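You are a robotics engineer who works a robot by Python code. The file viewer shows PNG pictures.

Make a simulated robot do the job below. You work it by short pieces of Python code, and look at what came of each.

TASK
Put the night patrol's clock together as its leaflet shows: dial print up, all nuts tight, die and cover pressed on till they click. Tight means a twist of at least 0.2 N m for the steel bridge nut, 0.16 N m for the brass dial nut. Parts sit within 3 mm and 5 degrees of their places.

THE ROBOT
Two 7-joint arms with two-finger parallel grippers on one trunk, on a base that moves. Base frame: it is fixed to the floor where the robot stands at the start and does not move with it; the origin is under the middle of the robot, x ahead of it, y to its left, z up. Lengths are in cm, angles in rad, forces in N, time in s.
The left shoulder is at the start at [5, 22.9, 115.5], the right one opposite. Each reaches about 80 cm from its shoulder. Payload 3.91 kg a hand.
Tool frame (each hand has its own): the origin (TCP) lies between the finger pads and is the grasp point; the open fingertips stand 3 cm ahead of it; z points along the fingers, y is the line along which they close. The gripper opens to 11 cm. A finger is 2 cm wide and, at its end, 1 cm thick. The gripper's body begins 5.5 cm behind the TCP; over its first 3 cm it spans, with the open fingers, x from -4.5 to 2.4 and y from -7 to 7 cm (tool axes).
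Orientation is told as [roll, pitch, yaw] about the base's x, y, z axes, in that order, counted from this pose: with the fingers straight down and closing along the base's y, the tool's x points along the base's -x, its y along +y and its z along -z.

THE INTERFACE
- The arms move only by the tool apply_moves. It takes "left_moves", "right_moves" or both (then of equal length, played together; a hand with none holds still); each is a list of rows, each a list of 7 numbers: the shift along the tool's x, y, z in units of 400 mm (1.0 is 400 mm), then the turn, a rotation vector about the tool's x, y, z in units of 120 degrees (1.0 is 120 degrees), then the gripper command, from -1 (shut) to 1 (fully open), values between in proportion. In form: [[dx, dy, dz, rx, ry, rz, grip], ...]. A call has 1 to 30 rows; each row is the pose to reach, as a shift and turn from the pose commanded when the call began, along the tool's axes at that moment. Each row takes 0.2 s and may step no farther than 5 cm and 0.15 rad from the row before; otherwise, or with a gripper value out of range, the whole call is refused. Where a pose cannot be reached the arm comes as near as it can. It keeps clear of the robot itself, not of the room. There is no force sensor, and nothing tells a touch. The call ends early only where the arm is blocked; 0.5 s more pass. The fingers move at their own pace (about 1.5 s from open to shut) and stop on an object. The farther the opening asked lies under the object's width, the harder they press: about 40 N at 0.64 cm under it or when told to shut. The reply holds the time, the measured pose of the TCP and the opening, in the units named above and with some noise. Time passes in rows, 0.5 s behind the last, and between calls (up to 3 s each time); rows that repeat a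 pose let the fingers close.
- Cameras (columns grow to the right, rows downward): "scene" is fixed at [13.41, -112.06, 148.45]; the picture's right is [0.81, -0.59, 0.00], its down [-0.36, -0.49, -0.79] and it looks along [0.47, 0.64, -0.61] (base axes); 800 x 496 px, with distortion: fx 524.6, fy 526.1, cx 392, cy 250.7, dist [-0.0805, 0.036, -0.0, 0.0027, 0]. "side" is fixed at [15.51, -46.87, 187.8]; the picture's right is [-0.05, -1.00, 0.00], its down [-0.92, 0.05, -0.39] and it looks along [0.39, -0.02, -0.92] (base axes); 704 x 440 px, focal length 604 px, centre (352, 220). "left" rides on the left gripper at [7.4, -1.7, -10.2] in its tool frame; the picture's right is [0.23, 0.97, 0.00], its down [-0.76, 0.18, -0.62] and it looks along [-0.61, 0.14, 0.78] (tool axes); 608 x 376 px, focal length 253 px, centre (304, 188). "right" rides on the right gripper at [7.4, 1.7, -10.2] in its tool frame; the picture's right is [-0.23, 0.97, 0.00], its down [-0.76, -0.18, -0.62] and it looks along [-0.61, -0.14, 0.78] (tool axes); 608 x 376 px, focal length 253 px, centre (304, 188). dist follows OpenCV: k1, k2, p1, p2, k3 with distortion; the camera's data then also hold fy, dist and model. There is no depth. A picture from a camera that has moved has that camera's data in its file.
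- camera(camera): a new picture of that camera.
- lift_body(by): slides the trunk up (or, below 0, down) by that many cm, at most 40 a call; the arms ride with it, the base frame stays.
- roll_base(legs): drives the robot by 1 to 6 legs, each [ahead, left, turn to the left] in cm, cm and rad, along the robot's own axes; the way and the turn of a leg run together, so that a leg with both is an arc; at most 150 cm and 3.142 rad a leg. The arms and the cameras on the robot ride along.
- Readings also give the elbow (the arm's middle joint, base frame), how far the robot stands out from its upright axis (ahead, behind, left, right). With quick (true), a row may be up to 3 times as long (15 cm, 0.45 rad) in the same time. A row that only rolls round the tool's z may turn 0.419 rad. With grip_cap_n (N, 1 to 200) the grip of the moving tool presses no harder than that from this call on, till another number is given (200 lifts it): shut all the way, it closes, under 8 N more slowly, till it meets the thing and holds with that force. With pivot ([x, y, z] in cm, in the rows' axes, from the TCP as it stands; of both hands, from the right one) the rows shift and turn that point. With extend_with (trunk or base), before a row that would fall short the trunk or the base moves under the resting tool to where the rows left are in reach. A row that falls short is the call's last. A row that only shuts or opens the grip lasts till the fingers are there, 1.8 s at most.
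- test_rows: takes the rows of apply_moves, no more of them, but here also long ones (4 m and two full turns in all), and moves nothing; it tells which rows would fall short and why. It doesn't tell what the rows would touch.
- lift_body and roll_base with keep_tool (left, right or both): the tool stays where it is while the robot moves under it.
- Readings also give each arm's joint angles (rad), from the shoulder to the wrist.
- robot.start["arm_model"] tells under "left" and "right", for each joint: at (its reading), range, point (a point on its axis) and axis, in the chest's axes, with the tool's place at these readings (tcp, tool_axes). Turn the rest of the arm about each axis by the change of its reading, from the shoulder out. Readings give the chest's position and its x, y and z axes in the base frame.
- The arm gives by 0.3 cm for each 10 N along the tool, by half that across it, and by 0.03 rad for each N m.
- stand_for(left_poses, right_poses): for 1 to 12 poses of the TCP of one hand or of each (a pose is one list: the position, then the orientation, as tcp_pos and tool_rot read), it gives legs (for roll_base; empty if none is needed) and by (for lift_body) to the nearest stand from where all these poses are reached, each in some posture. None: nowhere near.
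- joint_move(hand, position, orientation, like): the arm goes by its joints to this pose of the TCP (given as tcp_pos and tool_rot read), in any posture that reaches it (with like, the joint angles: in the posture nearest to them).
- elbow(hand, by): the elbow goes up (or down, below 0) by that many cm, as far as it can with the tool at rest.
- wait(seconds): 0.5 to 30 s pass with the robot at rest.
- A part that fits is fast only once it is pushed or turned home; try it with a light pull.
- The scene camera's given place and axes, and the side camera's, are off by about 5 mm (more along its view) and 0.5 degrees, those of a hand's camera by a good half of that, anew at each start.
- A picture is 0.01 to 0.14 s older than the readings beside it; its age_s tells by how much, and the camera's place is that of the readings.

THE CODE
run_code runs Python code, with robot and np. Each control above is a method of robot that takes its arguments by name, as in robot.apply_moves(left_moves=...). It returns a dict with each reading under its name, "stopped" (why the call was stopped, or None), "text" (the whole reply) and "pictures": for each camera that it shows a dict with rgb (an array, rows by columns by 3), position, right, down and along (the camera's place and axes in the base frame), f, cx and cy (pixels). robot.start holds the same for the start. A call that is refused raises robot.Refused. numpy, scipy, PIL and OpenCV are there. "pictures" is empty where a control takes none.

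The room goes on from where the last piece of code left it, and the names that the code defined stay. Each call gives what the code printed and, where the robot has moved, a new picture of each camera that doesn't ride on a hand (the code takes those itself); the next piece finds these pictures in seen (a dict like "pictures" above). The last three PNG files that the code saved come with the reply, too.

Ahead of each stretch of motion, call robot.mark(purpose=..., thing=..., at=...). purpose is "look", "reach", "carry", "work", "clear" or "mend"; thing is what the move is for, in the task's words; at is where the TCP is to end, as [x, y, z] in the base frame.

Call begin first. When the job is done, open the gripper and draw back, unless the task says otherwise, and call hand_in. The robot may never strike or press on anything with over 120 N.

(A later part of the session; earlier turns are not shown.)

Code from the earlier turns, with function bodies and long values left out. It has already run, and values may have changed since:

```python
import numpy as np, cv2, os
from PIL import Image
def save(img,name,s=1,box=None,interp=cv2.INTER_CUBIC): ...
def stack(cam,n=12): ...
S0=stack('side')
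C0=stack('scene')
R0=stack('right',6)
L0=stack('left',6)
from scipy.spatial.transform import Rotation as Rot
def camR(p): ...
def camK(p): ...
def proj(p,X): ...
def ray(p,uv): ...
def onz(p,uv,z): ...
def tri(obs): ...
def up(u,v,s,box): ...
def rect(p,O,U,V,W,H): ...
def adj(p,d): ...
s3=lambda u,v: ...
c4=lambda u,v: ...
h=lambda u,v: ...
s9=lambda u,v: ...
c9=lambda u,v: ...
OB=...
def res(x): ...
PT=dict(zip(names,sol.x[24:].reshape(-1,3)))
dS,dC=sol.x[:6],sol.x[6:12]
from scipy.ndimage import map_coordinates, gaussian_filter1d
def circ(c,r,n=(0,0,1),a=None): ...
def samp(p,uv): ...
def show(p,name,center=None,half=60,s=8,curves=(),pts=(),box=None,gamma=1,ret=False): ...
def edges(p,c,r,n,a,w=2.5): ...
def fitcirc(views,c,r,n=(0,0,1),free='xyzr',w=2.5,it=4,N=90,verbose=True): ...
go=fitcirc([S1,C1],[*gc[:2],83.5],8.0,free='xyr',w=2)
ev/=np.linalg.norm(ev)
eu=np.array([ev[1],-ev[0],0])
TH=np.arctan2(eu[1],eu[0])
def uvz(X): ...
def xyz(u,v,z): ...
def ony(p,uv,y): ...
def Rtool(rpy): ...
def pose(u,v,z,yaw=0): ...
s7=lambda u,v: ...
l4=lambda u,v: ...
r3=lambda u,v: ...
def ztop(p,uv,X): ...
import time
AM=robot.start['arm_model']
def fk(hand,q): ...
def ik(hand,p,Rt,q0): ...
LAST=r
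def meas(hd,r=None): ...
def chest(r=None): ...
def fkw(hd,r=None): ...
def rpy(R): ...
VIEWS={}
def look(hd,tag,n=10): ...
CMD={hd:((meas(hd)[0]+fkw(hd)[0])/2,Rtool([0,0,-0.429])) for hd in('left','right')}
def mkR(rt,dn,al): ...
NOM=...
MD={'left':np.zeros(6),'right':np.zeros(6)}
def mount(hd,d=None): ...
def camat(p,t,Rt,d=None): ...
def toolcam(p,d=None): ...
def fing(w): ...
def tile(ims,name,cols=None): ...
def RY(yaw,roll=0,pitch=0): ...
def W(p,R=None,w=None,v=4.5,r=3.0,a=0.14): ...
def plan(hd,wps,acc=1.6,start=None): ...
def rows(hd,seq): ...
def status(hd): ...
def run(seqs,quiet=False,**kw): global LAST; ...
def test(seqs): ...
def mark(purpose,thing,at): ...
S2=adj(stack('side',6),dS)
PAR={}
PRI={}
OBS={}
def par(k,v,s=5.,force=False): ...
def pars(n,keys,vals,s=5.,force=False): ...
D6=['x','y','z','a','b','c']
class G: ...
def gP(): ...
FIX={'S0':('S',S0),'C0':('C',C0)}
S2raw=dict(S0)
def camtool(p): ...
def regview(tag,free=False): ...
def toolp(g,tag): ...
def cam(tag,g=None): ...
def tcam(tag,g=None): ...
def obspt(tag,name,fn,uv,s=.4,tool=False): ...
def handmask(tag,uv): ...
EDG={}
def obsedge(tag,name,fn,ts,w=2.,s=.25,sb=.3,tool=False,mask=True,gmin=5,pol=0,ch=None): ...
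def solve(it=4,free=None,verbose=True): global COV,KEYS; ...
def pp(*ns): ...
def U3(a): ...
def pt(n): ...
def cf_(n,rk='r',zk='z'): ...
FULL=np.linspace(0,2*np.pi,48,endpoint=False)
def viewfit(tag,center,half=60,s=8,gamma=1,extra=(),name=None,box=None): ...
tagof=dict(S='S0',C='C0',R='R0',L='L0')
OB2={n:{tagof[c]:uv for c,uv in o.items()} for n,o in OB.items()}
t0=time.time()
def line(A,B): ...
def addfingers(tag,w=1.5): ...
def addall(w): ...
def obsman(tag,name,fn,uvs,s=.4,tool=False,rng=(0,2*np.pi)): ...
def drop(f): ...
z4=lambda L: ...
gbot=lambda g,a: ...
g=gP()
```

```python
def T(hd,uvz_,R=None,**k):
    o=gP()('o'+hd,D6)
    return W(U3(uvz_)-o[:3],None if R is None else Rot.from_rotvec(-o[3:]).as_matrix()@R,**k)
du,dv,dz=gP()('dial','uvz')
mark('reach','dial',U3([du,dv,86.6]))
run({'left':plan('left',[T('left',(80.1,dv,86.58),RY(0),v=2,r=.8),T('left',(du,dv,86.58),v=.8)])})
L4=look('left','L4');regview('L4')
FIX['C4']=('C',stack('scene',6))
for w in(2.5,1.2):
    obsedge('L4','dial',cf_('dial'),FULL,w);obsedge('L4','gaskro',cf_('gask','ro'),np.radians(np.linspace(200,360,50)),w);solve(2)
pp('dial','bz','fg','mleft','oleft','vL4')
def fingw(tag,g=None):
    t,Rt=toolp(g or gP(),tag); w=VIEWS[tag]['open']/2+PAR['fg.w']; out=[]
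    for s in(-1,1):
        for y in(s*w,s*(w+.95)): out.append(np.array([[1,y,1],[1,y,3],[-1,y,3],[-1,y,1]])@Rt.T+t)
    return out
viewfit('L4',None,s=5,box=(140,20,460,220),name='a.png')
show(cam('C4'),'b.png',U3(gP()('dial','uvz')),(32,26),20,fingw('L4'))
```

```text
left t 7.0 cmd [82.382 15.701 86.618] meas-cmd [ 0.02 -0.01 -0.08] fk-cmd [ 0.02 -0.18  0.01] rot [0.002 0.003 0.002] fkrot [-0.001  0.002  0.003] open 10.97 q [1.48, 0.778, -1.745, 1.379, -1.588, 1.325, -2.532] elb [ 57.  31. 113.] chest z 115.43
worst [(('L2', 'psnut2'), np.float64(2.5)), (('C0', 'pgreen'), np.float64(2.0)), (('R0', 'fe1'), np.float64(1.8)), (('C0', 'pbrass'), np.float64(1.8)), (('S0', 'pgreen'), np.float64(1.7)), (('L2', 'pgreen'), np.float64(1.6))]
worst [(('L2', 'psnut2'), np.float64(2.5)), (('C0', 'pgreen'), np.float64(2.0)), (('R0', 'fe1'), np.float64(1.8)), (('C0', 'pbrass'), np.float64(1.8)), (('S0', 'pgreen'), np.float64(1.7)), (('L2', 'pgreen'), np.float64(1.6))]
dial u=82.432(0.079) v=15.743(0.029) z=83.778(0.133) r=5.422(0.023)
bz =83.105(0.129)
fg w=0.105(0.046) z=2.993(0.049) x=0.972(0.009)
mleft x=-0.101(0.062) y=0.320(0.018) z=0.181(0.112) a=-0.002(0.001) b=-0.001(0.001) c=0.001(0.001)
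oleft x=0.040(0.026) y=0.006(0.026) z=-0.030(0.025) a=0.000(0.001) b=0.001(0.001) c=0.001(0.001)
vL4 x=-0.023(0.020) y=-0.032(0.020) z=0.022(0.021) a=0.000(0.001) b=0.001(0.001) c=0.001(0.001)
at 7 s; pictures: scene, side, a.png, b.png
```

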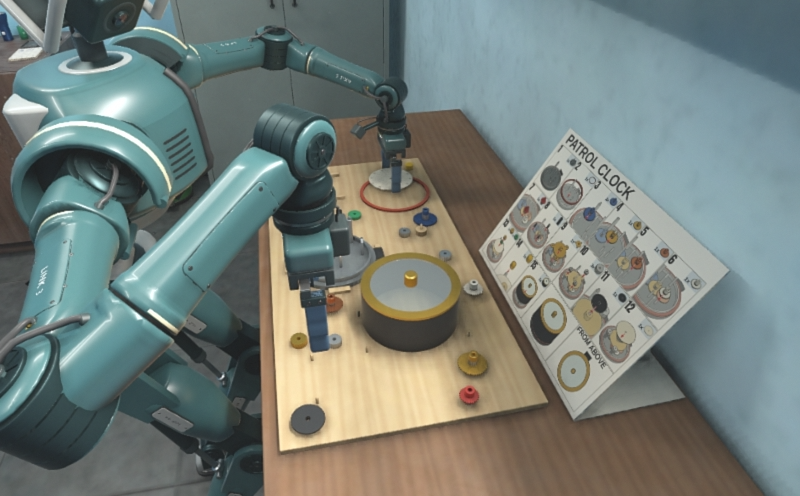

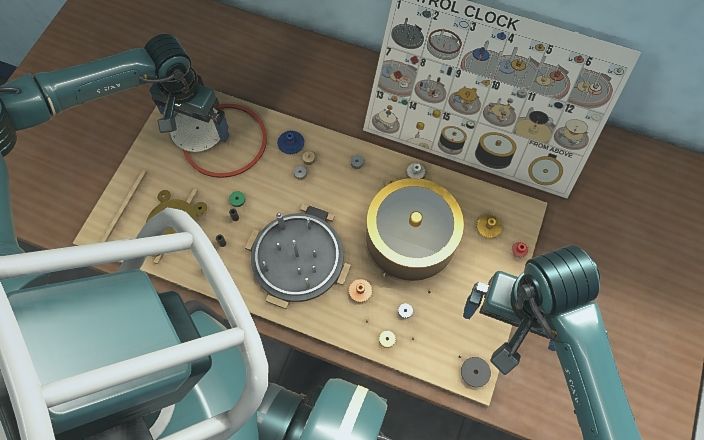

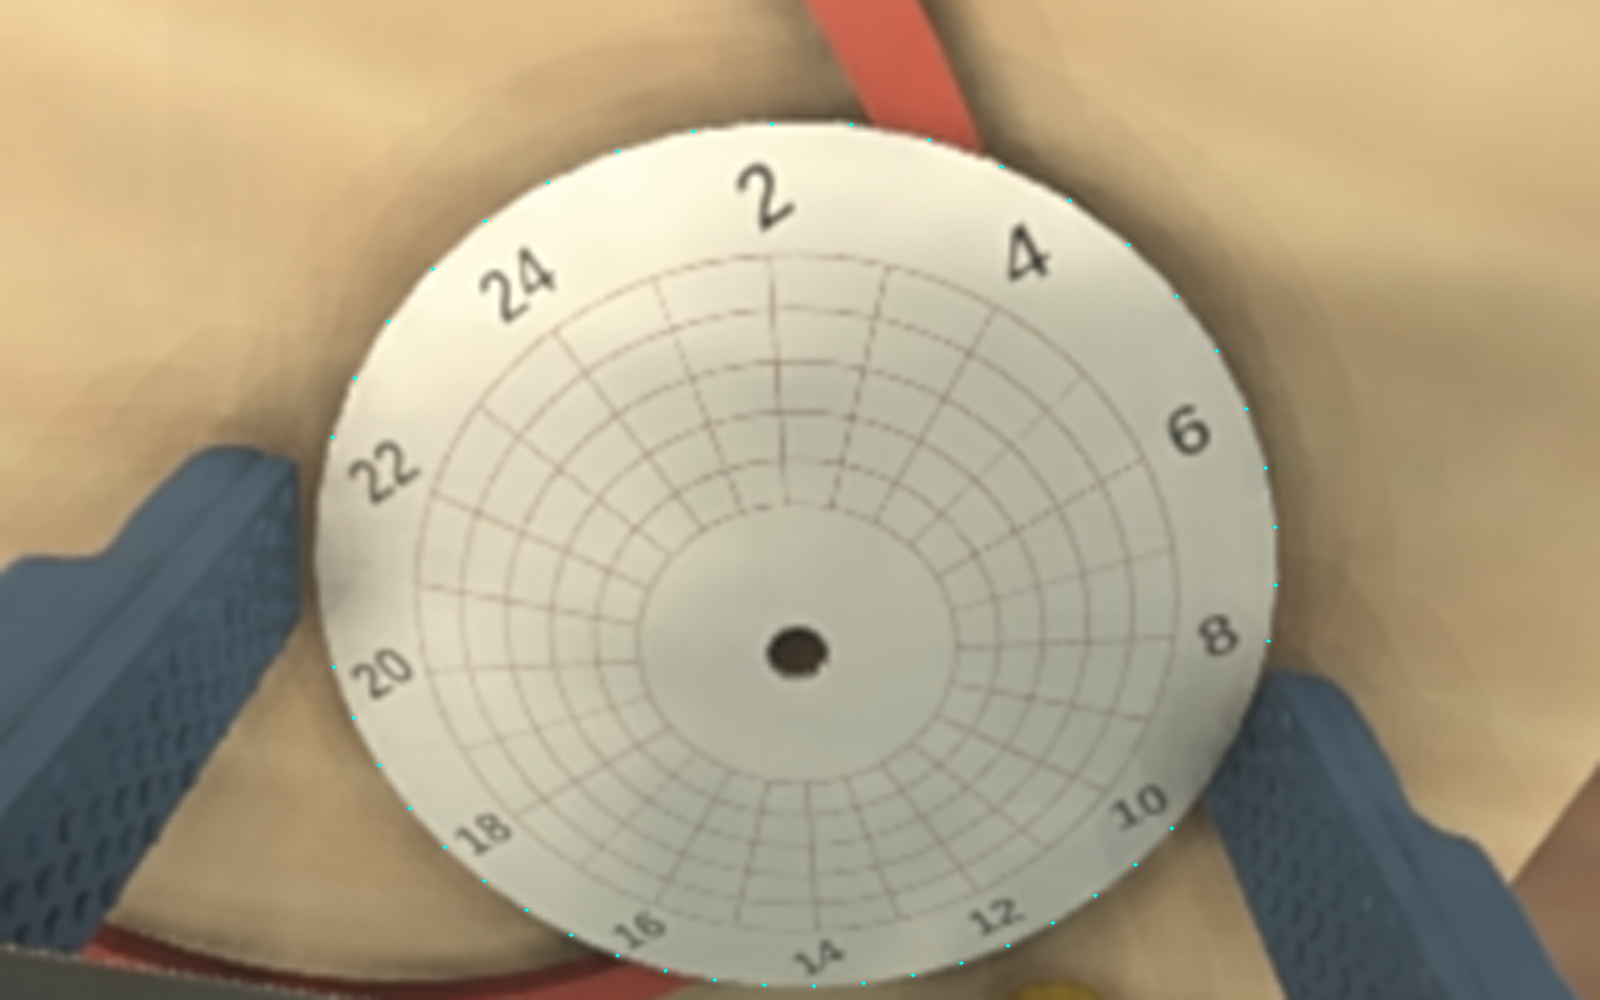

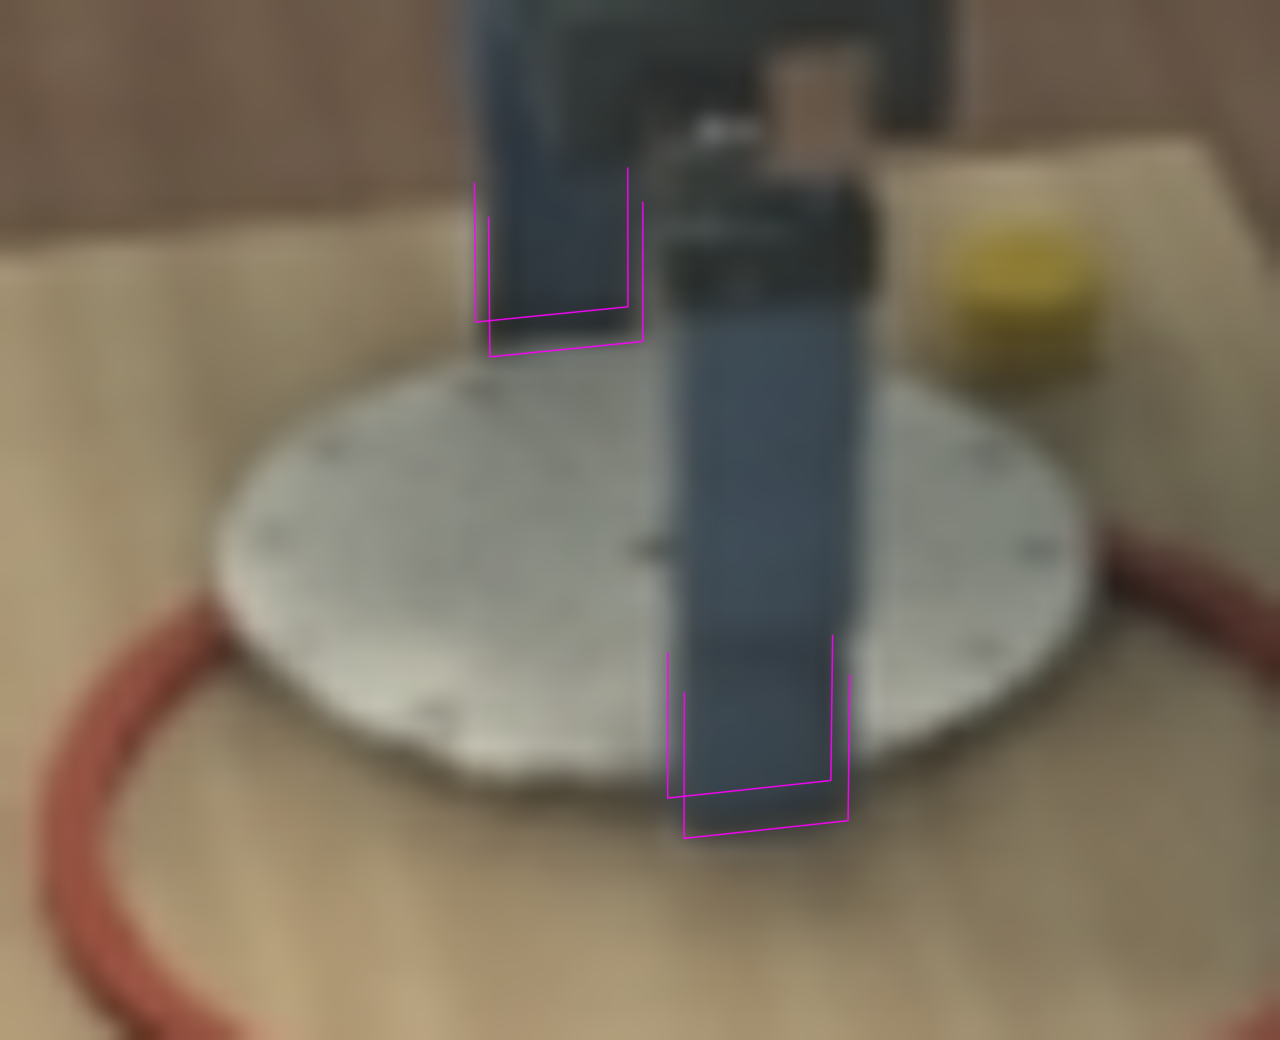

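```python
print('rail end',uvz(onz(cam('L2'),h(1261,372),83.6)),uvz(onz(cam('L2'),h(1474,117),83.6)),'rail2',uvz(onz(cam('L2'),h(1118,338),83.6)),uvz(onz(cam('L2'),h(1293,60),83.6)));pp('bBL','bFL','die')
def hold(hd,w,n=1): return [(CMD[hd][0],CMD[hd][1],w)]*n
def rel(hd,du=0,dv=0,dz=0,**k): return W(CMD[hd][0]+U3([du,dv,dz]),**k)
run({'left':hold('left',0)},grip_cap_n=12)
mark('carry','dial, off the gasket',U3([76.6,24.3,86.2]))
run({'left':plan('left',[rel('left',0,0,1.8,v=1)])})
L5=look('left','L5');regview('L5')
viewfit('L5',None,s=5,box=(140,20,460,220),name='a.png');
```

```text
rail end [69.918 20.734 83.6  ] [54.396 20.827 83.6  ] rail2 [69.88   9.989 83.6  ] [54.424  9.801 83.6  ]
bBL u=92.066(0.103) v=26.308(0.065) z=83.104(0.129)
bFL u=52.206(0.079) v=26.133(0.069) z=83.105(0.129)
die u=88.315(0.124) v=20.937(0.069) z=84.303(0.167)
left t 7.5 cmd [82.382 15.701 86.618] meas-cmd [ 0.   -0.01 -0.08] fk-cmd [-0.03 -0.15  0.01] rot [0.001 0.001 0.002] fkrot [-0.001  0.002  0.003] open 10.7 q [1.48, 0.78, -1.745, 1.381, -1.588, 1.325, -2.532] elb [ 57.  31. 113.] chest z 115.43
left t 8.5 cmd [82.382 15.701 88.418] meas-cmd [ 0.05 -0.04 -0.05] fk-cmd [ 0.03 -0.07  0.03] rot [0.001 0.001 0.002] fkrot [-0.001 -0.     0.003] open 10.7 q [1.51, 0.791, -1.733, 1.398, -1.578, 1.36, -2.529] elb [ 57.  31. 114.] chest z 115.43
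at 9 s; pictures: scene, side, a.png
```

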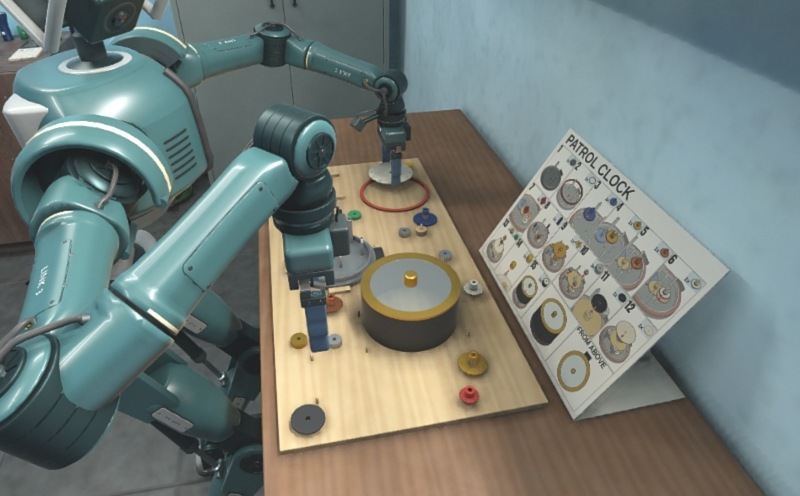

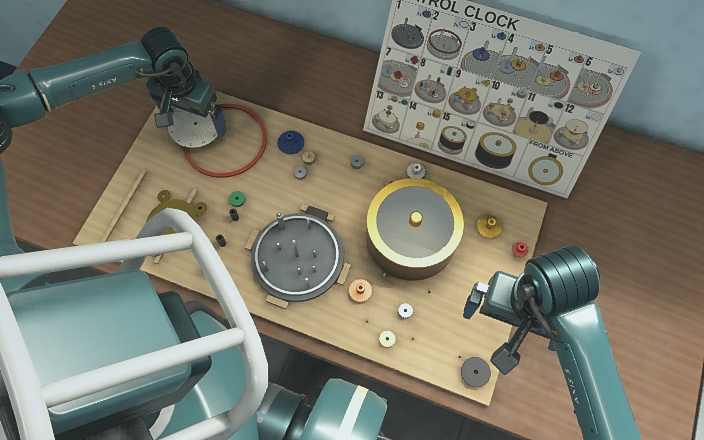

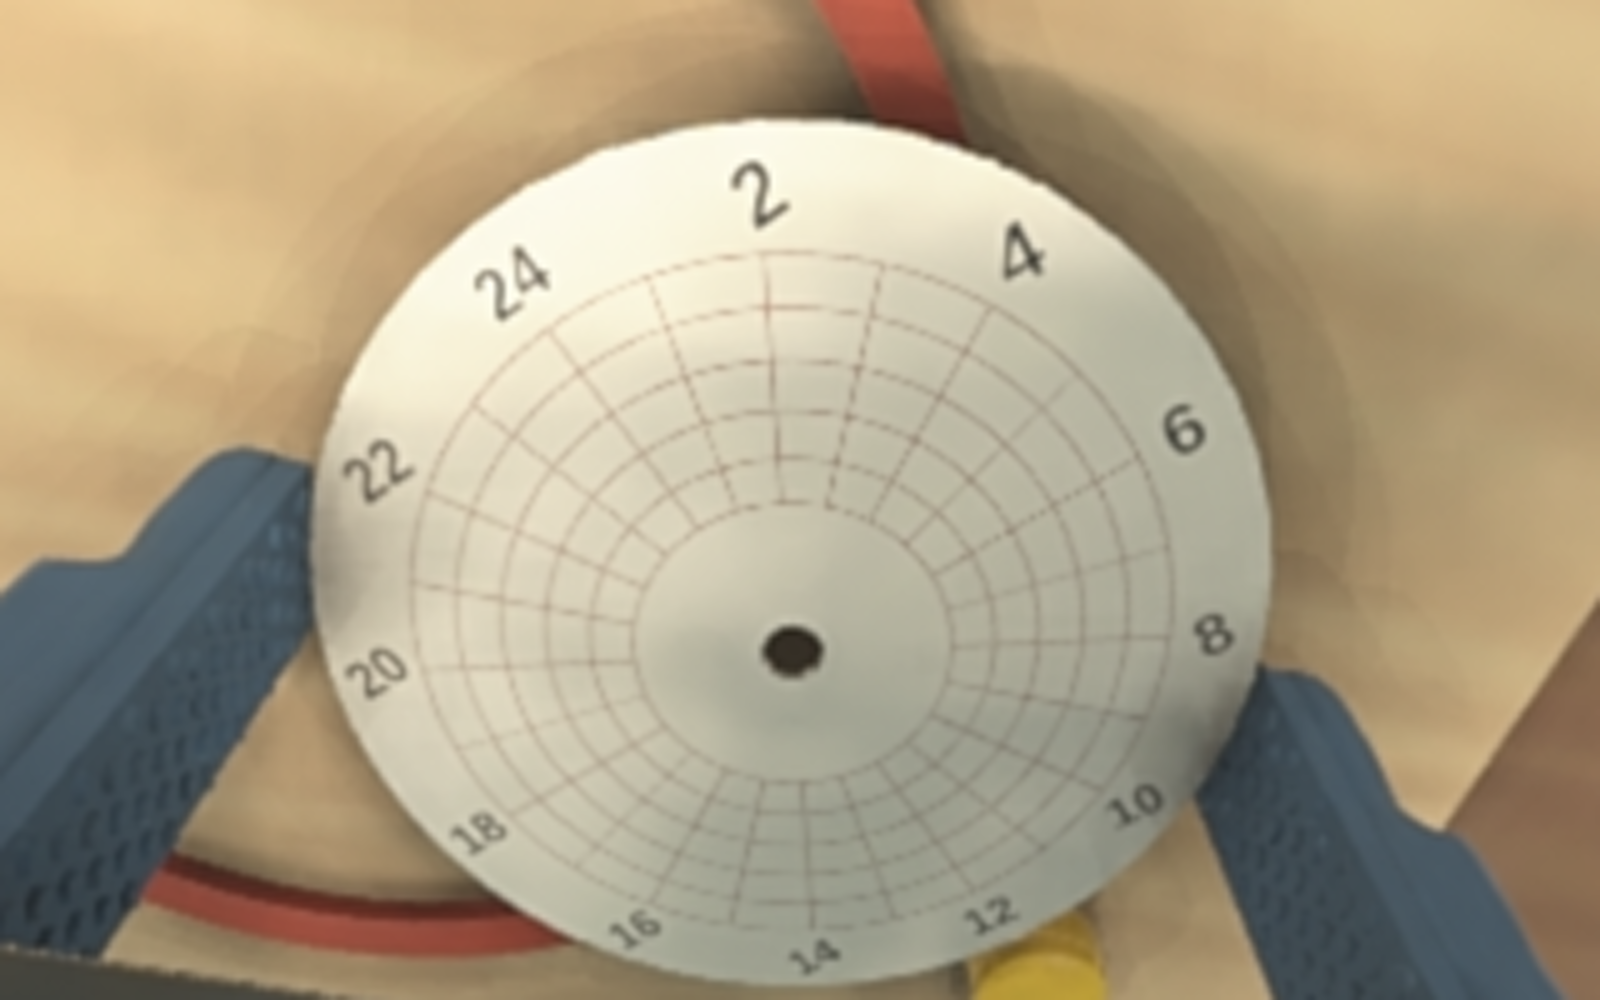

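```python
s=plan('left',[T('left',(76.4,24.3,88.4),RY(0),r=1.5),T('left',(76.4,24.3,86.7),v=1.2,r=0),T('left',(76.4,24.3,86.08),v=.35)])
run({'left':s})
L6=look('left','L6');regview('L6',True)
pars('dh','xyz',[0,0,2.8],1,True);pars('dh','ab',[0,0],.1,True)
def heldc(n,r,dz=0): 
    def f(g,a):
        x,y,z,ta,tb=g(n,'xyzab'); nn=np.array([ta,tb,1]); nn=nn/np.linalg.norm(nn)
        return circ(np.array([x,y,z])+nn*(dz(g) if callable(dz) else dz),r(g) if callable(r) else r,nn,a)
    return f
for tag in('L5','L6'):
    pars('dh'+tag,'xyz',[0,0,2.8],1,True);pars('dh'+tag,'ab',[0,0],.1,True)
    for w in(3,1.2):
        obsedge(tag,'dialh',heldc('dh'+tag,lambda g:g('dial.r')),FULL,w,tool=True);solve(2,free=['dh'],verbose=False)
    pp('dh'+tag)
viewfit('L6',None,s=3,box=(0,0,608,260),name='a.png');
```

```text
left t 10.4 cmd [76.366 24.278 86.11 ] meas-cmd [0.11 0.04 0.03] fk-cmd [ 0.08 -0.02  0.23] rot [0.002 0.002 0.003] fkrot [0.001 0.003 0.001] open 10.7 q [1.471, 1.075, -1.768, 1.574, -1.62, 1.288, -2.632] elb [ 50.  37. 114.] chest z 115.88
dhL5 x=-0.011(0.019) y=0.007(0.009) z=2.837(0.047) a=-0.009(0.005) b=-0.005(0.004)
dhL6 x=-0.018(0.019) y=0.007(0.009) z=2.814(0.047) a=-0.002(0.005) b=-0.003(0.004)
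at 10 s; pictures: scene, side, a.png
```

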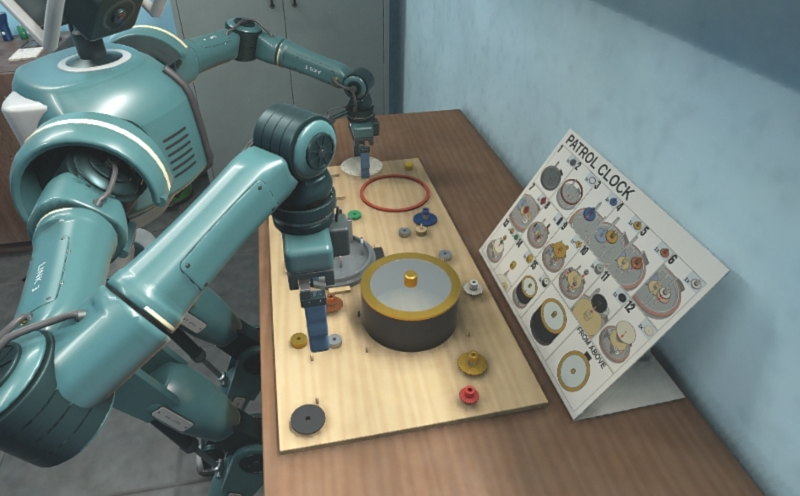

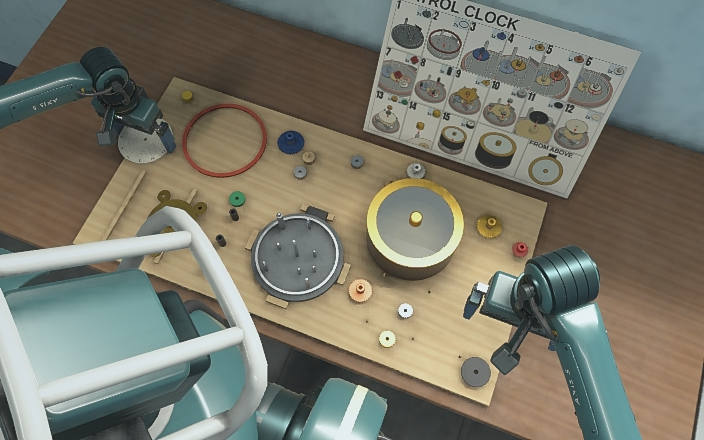

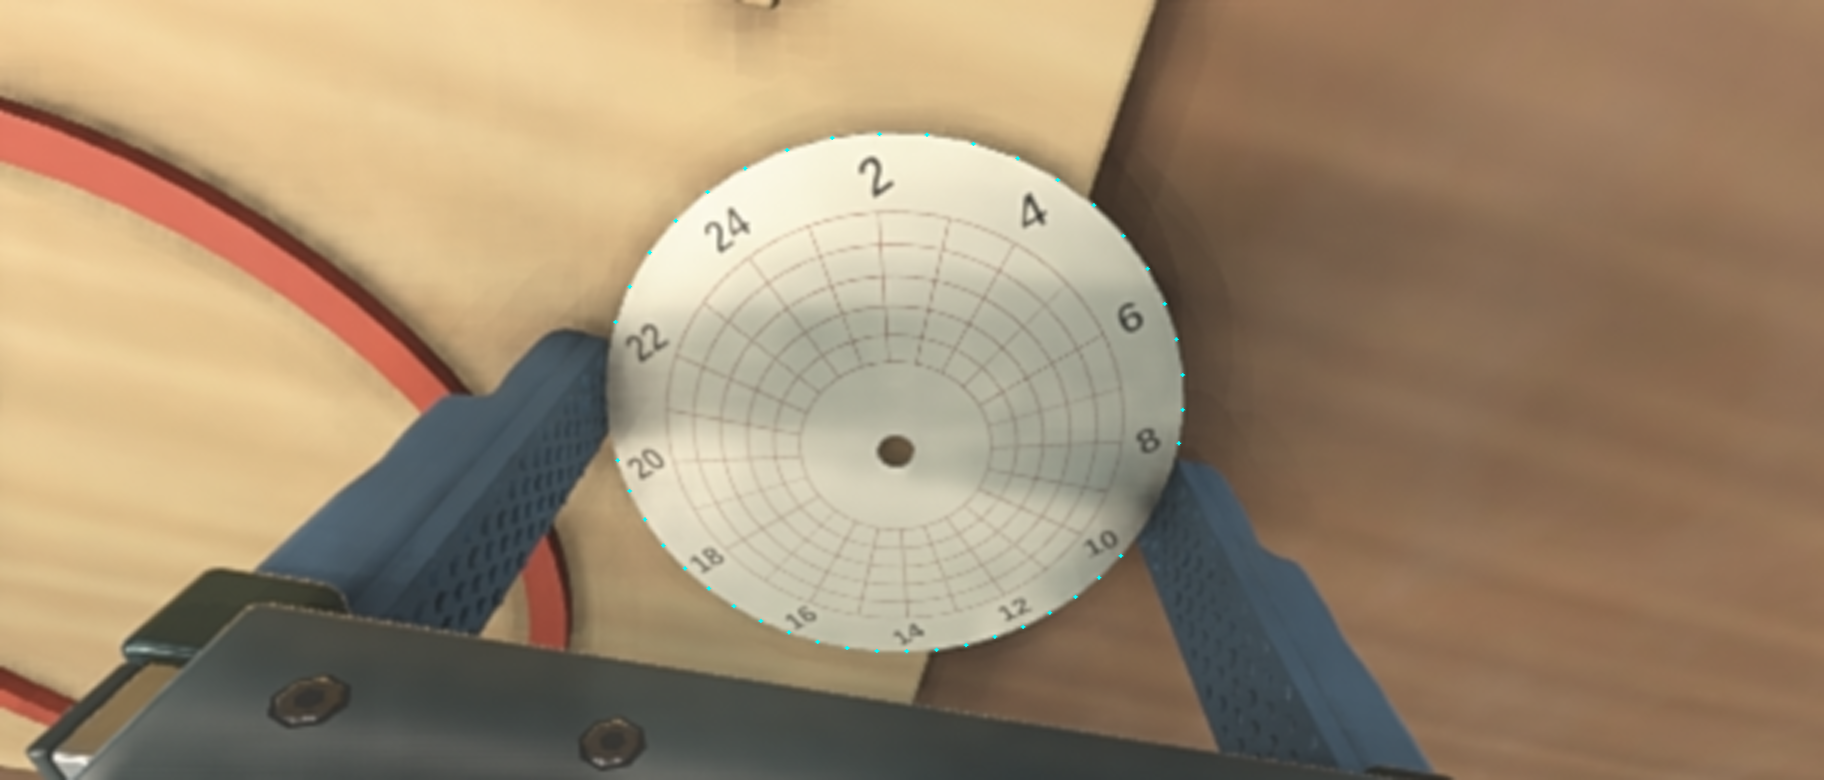

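```python
OBS['touch','L6']=lambda g:np.array([(toolp(g,'L6')[0][2]-g('dhL6.z')-.2-g('bz'))/.03,(toolp(g,'L6')[0][2]-3-g('bz'))/.06])
for w in(2.5,1.2):
    obsedge('L6','gaskro',cf_('gask','ro'),np.radians(np.linspace(0,180,40)),w,pol=0)
    obsedge('L6','gaskri',cf_('gask','ri'),np.radians(np.linspace(100,200,30)),w)
    addfingers('L5');solve(2,verbose=False)
pp('bz','gask','fg','mleft','oleft','vL6','dial')
DIAL=uvz(toolp(gP(),'L6')[0]); print(DIAL)
mark('clear','dial',U3([76.4,24.3,88.5]))
run({'left':hold('left',11)},quiet=True)
gu,gv=gP()('gask','uv'); rm=(PAR['gask.ro']+PAR['gask.ri'])/2; BZ=PAR['bz']
mark('reach','gasket',U3([gu,gv+rm,BZ+3.05]))
s=plan('left',[rel('left',0,0,1.6,v=1,r=0),T('left',(78,22.5,90),RY(0),w=2.4,v=1.2,r=2),T('left',(gu,gv+rm,90),v=1.5,r=2),T('left',(gu,gv+rm,BZ+3.06),v=1.2)])
print(len(s),[round(x[2],1) for x in s])
run({'left':s})
L7=look('left','L7');regview('L7')
viewfit('L7',None,s=3,box=(0,0,608,260),name='a.png');
```

```text
bz =83.204(0.061)
gask u=82.146(0.046) v=9.589(0.024) z=83.648(0.066) ro=8.363(0.019) ri=7.589(0.019)
fg w=0.131(0.029) z=2.989(0.047) x=0.980(0.007)
mleft x=-0.061(0.039) y=0.305(0.014) z=0.121(0.058) a=-0.002(0.001) b=-0.001(0.001) c=0.001(0.001)
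oleft x=0.037(0.022) y=0.002(0.022) z=-0.025(0.022) a=0.000(0.000) b=0.001(0.000) c=0.001(0.000)
vL6 x=0.101(0.026) y=-0.033(0.033) z=0.130(0.035) a=0.001(0.001) b=0.001(0.001) c=0.000(0.001)
dial u=82.389(0.049) v=15.737(0.023) z=83.861(0.071) r=5.427(0.018)
[76.504 24.307 86.215]
12 [11, 2.4, 2.4, 2.4, 2.4, 2.4, 2.4, 2.4, 2.4, 2.4, 2.4, 2.4]
left t 13.6 cmd [82.114 17.548 86.288] meas-cmd [0.   0.1  0.06] fk-cmd [ 0.14 -0.05  0.28] rot [0.001 0.003 0.003] fkrot [-0.     0.002  0.001] open 7.11 q [1.454, 0.813, -1.721, 1.368, -1.602, 1.325, -2.578] elb [ 56.  32. 113.] chest z 115.88
at 15 s; pictures: scene, side, a.png
```

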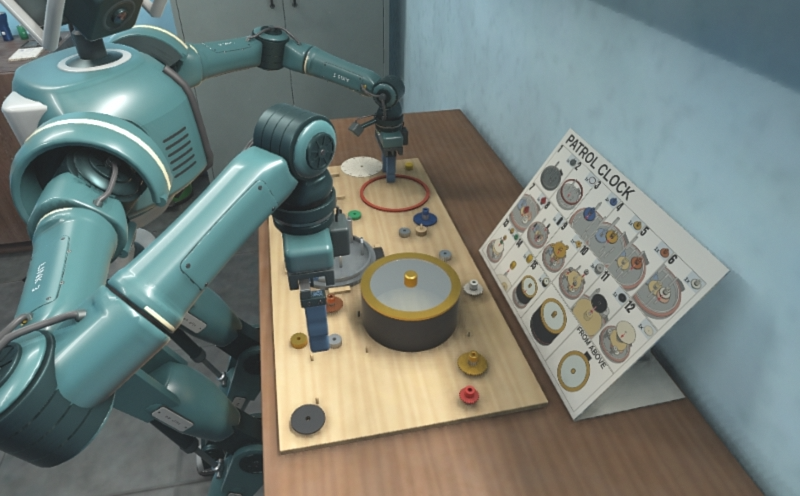

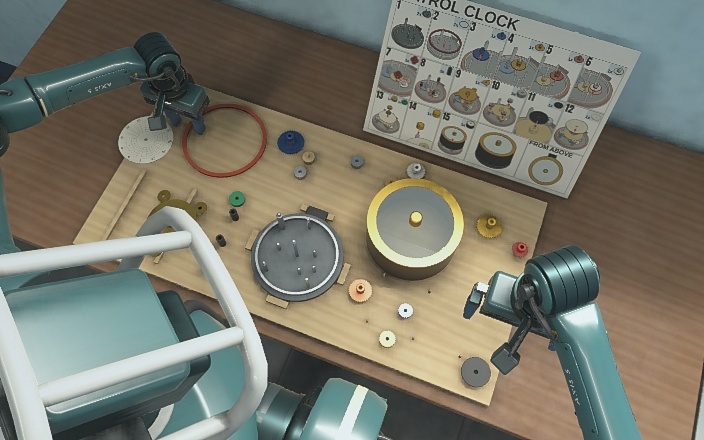

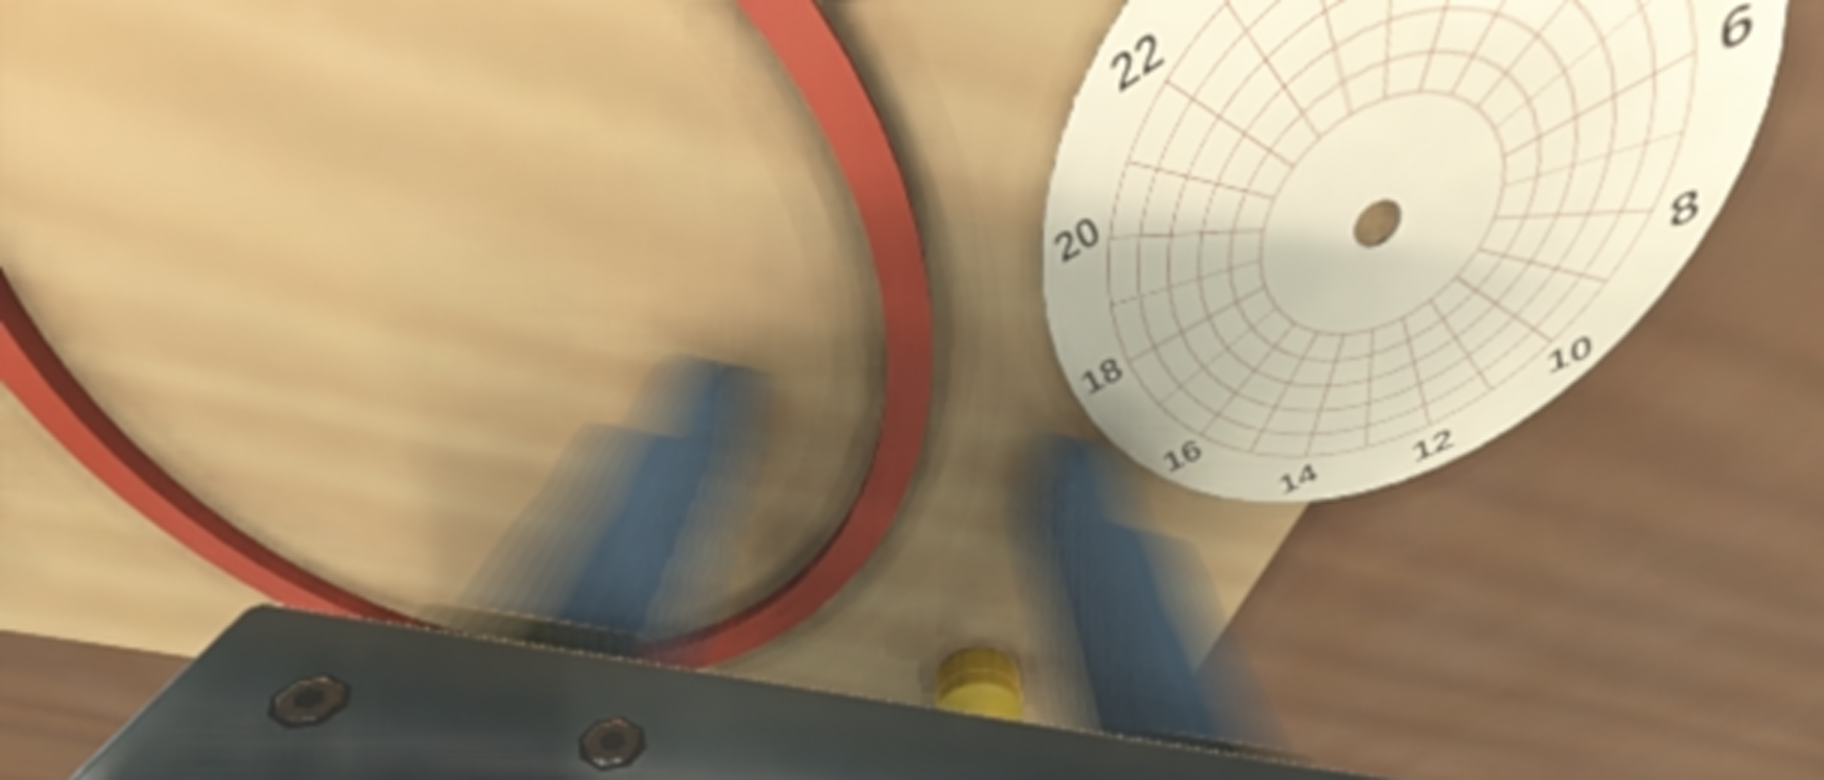

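```python
drop(lambda k:k[0]=='L7')
L7=look('left','L7',8); print(L7['std'],L7['position'])
for nm in('meas','fk'): L7[nm]=camtool(L7)
regview('L7',True); OBS.pop(('L7','meas'));OBS.pop(('L7','fk'))
L7['open']=2.6
pars('dial2','uvz',[*DIAL[:2],BZ+.2],[1,1,.03]);
d2=lambda g,a:circ(U3(g('dial2','uvz')),g('dial.r'),(0,0,1),a+TH)
for w in(4,2.5,1.2):
    obsedge('L7','dial2',d2,FULL,w)
    obsedge('L7','gaskro',cf_('gask','ro'),np.radians(np.linspace(0,140,40)),w);obsedge('L7','gaskri',cf_('gask','ri'),np.radians(np.linspace(70,140,20)),w)
    solve(2,verbose=False)
pp('dial2','vL7','gask');print(DIAL)
viewfit('L7',None,s=3,box=(0,0,608,260),name='a.png');
```

```text
5.363731 [ 74.79 -16.88  96.66]
dial2 u=76.505(0.047) v=24.291(0.040) z=83.397(0.029)
vL7 x=0.116(0.031) y=-0.080(0.027) z=0.137(0.048) a=-0.000(0.001) b=0.002(0.001) c=-0.001(0.002)
gask u=82.145(0.043) v=9.579(0.024) z=83.667(0.055) ro=8.367(0.019) ri=7.592(0.018)
[76.504 24.307 86.215]
at 16 s; pictures: a.png
```

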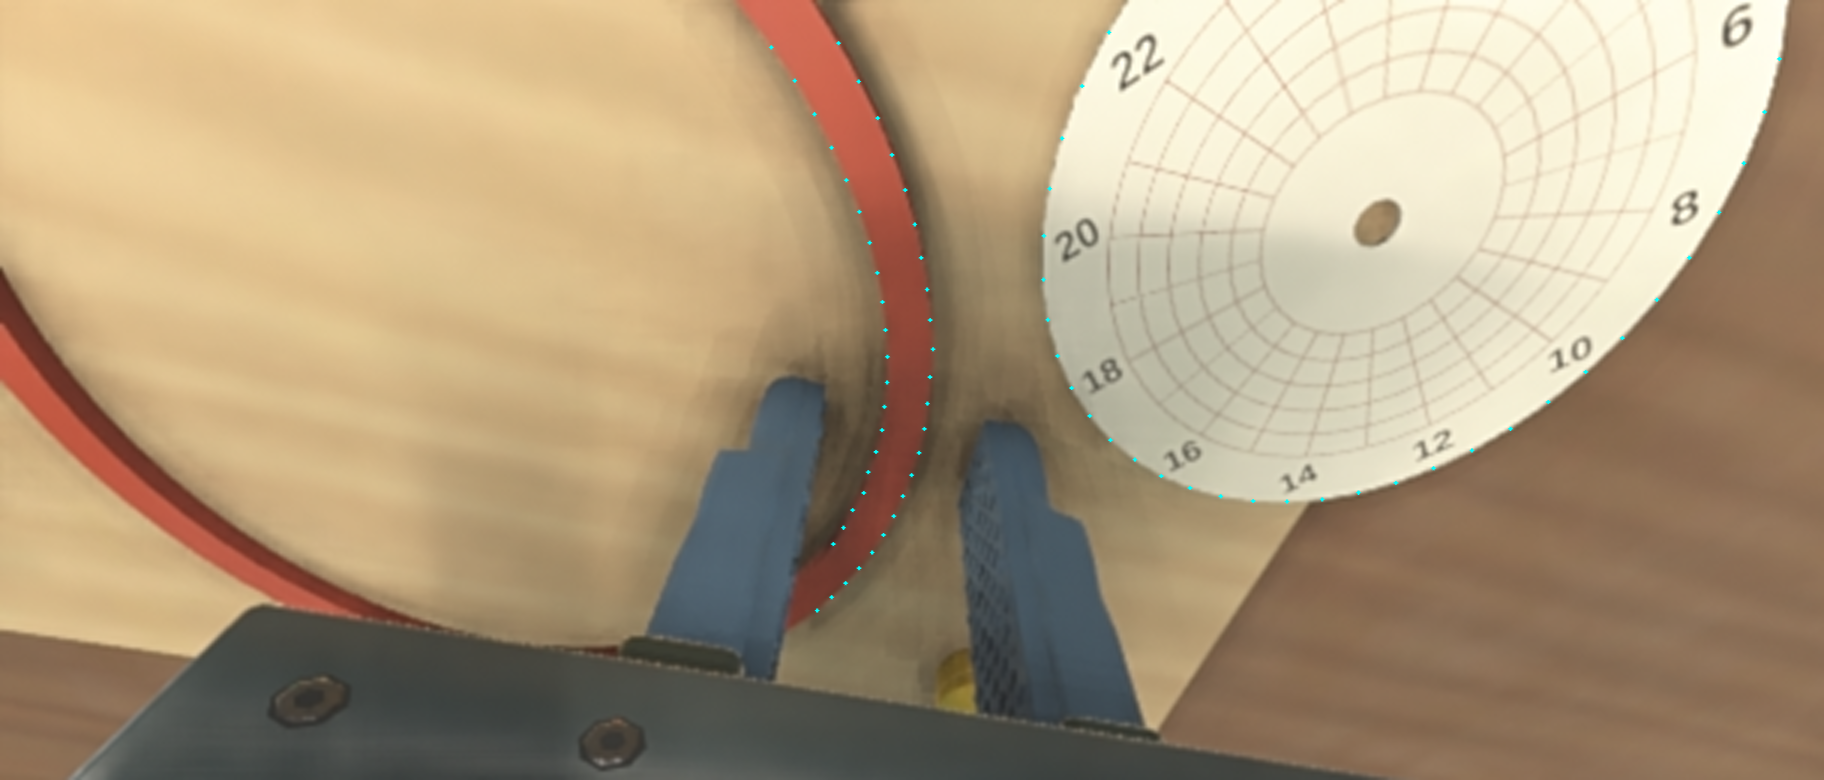

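```python
def regview(tag,free=False):
    p=VIEWS[tag]; pars('v'+tag,D6,np.zeros(6),[.3]*3+[.01]*3 if free else [.09]*3+[.0012]*3,True)
    for nm,(t,Rt),sp,sr in(('meas',p['meas'],.06,.001),('cam',camtool(p),.08,.0015),('fk',p['fk'],.08,.001)):
        def f(g,t=t,Rt=Rt,sp=sp,sr=sr):
            a,b=toolp(g,tag); return np.r_[(a-t)/sp,Rot.from_matrix(b@Rt.T).as_rotvec()/sr]
        OBS[tag,nm]=f
DEV={'left':np.zeros(6),'right':np.zeros(6)}
def setdev(tag):
    p=VIEWS[tag];hd=p['hand']; DEV[hd]=gP()('o'+hd,D6)+gP()('v'+tag,D6); print('dev',hd,uvz(DEV[hd][:3]),DEV[hd][3:],'true',uvz(toolp(gP(),tag)[0]))
def T(hd,uvz_,R=None,**k):
    o=DEV[hd]
    return W(U3(uvz_)-o[:3],None if R is None else Rot.from_rotvec(-o[3:]).as_matrix()@R,**k)
setdev('L7')
s=plan('left',[rel('left',0,0,-.1)]); 
run({'left':[(s[-1][0],s[-1][1],0)]*1+[(s[-1][0],s[-1][1],0)]*3},grip_cap_n=30)
cu,cv_=gP()('clk','uv')
mark('carry','gasket',U3([cu,cv_+rm,88.3]))
s=plan('left',[T('left',(gu,gv+rm,92),v=2.5,r=3),T('left',(cu+6,cv_+rm+8,96.3),RY(0),r=4),T('left',(cu,cv_+rm,96.3),r=1.2,v=3),T('left',(cu,cv_+rm,95.3),v=1.5)])
print(len(s),LAST['left_opening'])
```

```text
dev left [ 0.174 -0.012  0.115] [-0.     0.003  0.   ] true [82.288 17.537 86.403]
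left t 17.3 cmd [82.114 17.548 86.188] meas-cmd [ 0.07 -0.02  0.18] fk-cmd [ 0.18 -0.03  0.28] rot [-0.002  0.002  0.002] fkrot [-0.001  0.     0.002] open 0.74 q [1.452, 0.813, -1.721, 1.367, -1.604, 1.321, -2.578] elb [ 57.  31. 113.] chest z 115.88
12 0.74
at 17 s; pictures: scene, side
```

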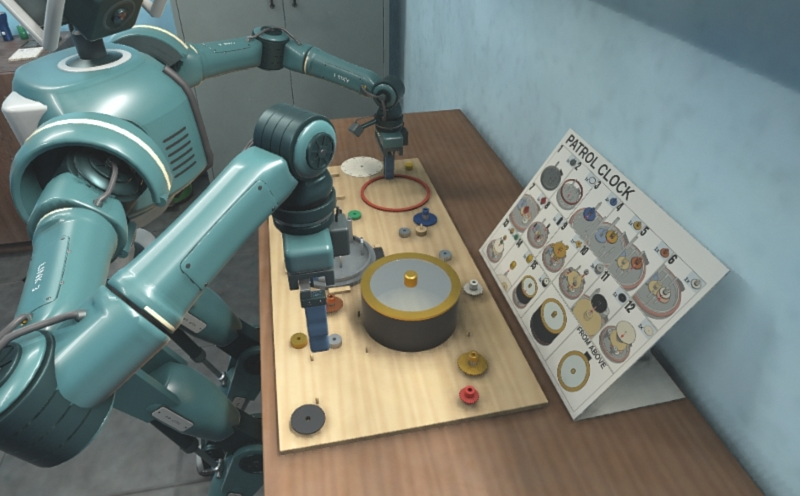

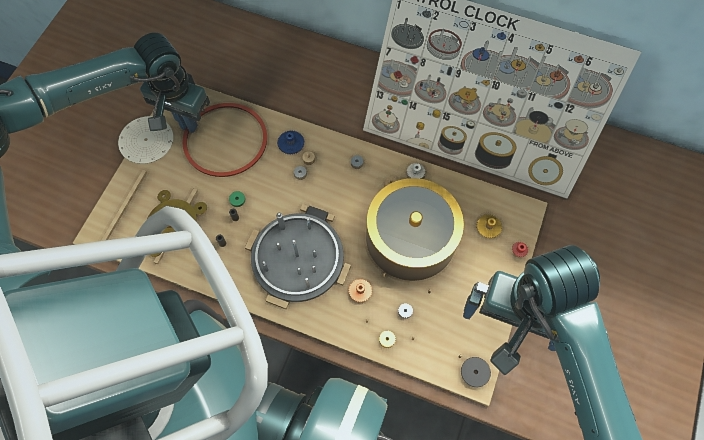

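```python
run({'left':plan('left',[T('left',(gu,gv+rm,91),v=2.5,r=3),T('left',(74,5,96.3),RY(0))])})
L8=look('left','L8');regview('L8')
def ringobs(tag,w,n='gh'):
    for rk in('ro','ri'): obsedge(tag,'gh'+rk,heldc(n,lambda g,rk=rk:g('gask.'+rk)),np.linspace(0,2*np.pi,90,endpoint=False),w,tool=True,pol=(1 if rk=='ri' else -1),ch=(-.7,.7,.1) if False else (.5,-1,-.3))
pars('gh','xyz',[0.1,-7.98,2.7],[.5,.1,1.5],True);pars('gh','ab',[0,0],.2,True)
g=gP()
show(tcam('L8'),'a.png',box=(0,0,608,260),s=3,curves=[heldc('gh',r_)(g,np.linspace(0,6.29,90)) for r_ in(7.59,8.37)]);
```

```text
left t 19.3 cmd [73.826  5.012 96.185] meas-cmd [0.22 0.03 0.1 ] fk-cmd [0.11 0.03 0.11] rot [ 0.001 -0.002  0.003] fkrot [ 0.002 -0.003  0.002] open 0.74 q [1.651, 0.766, -1.677, 1.841, -1.534, 1.508, -2.07] elb [ 58.  30. 117.] chest z 115.43
at 19 s; pictures: scene, side, a.png
```

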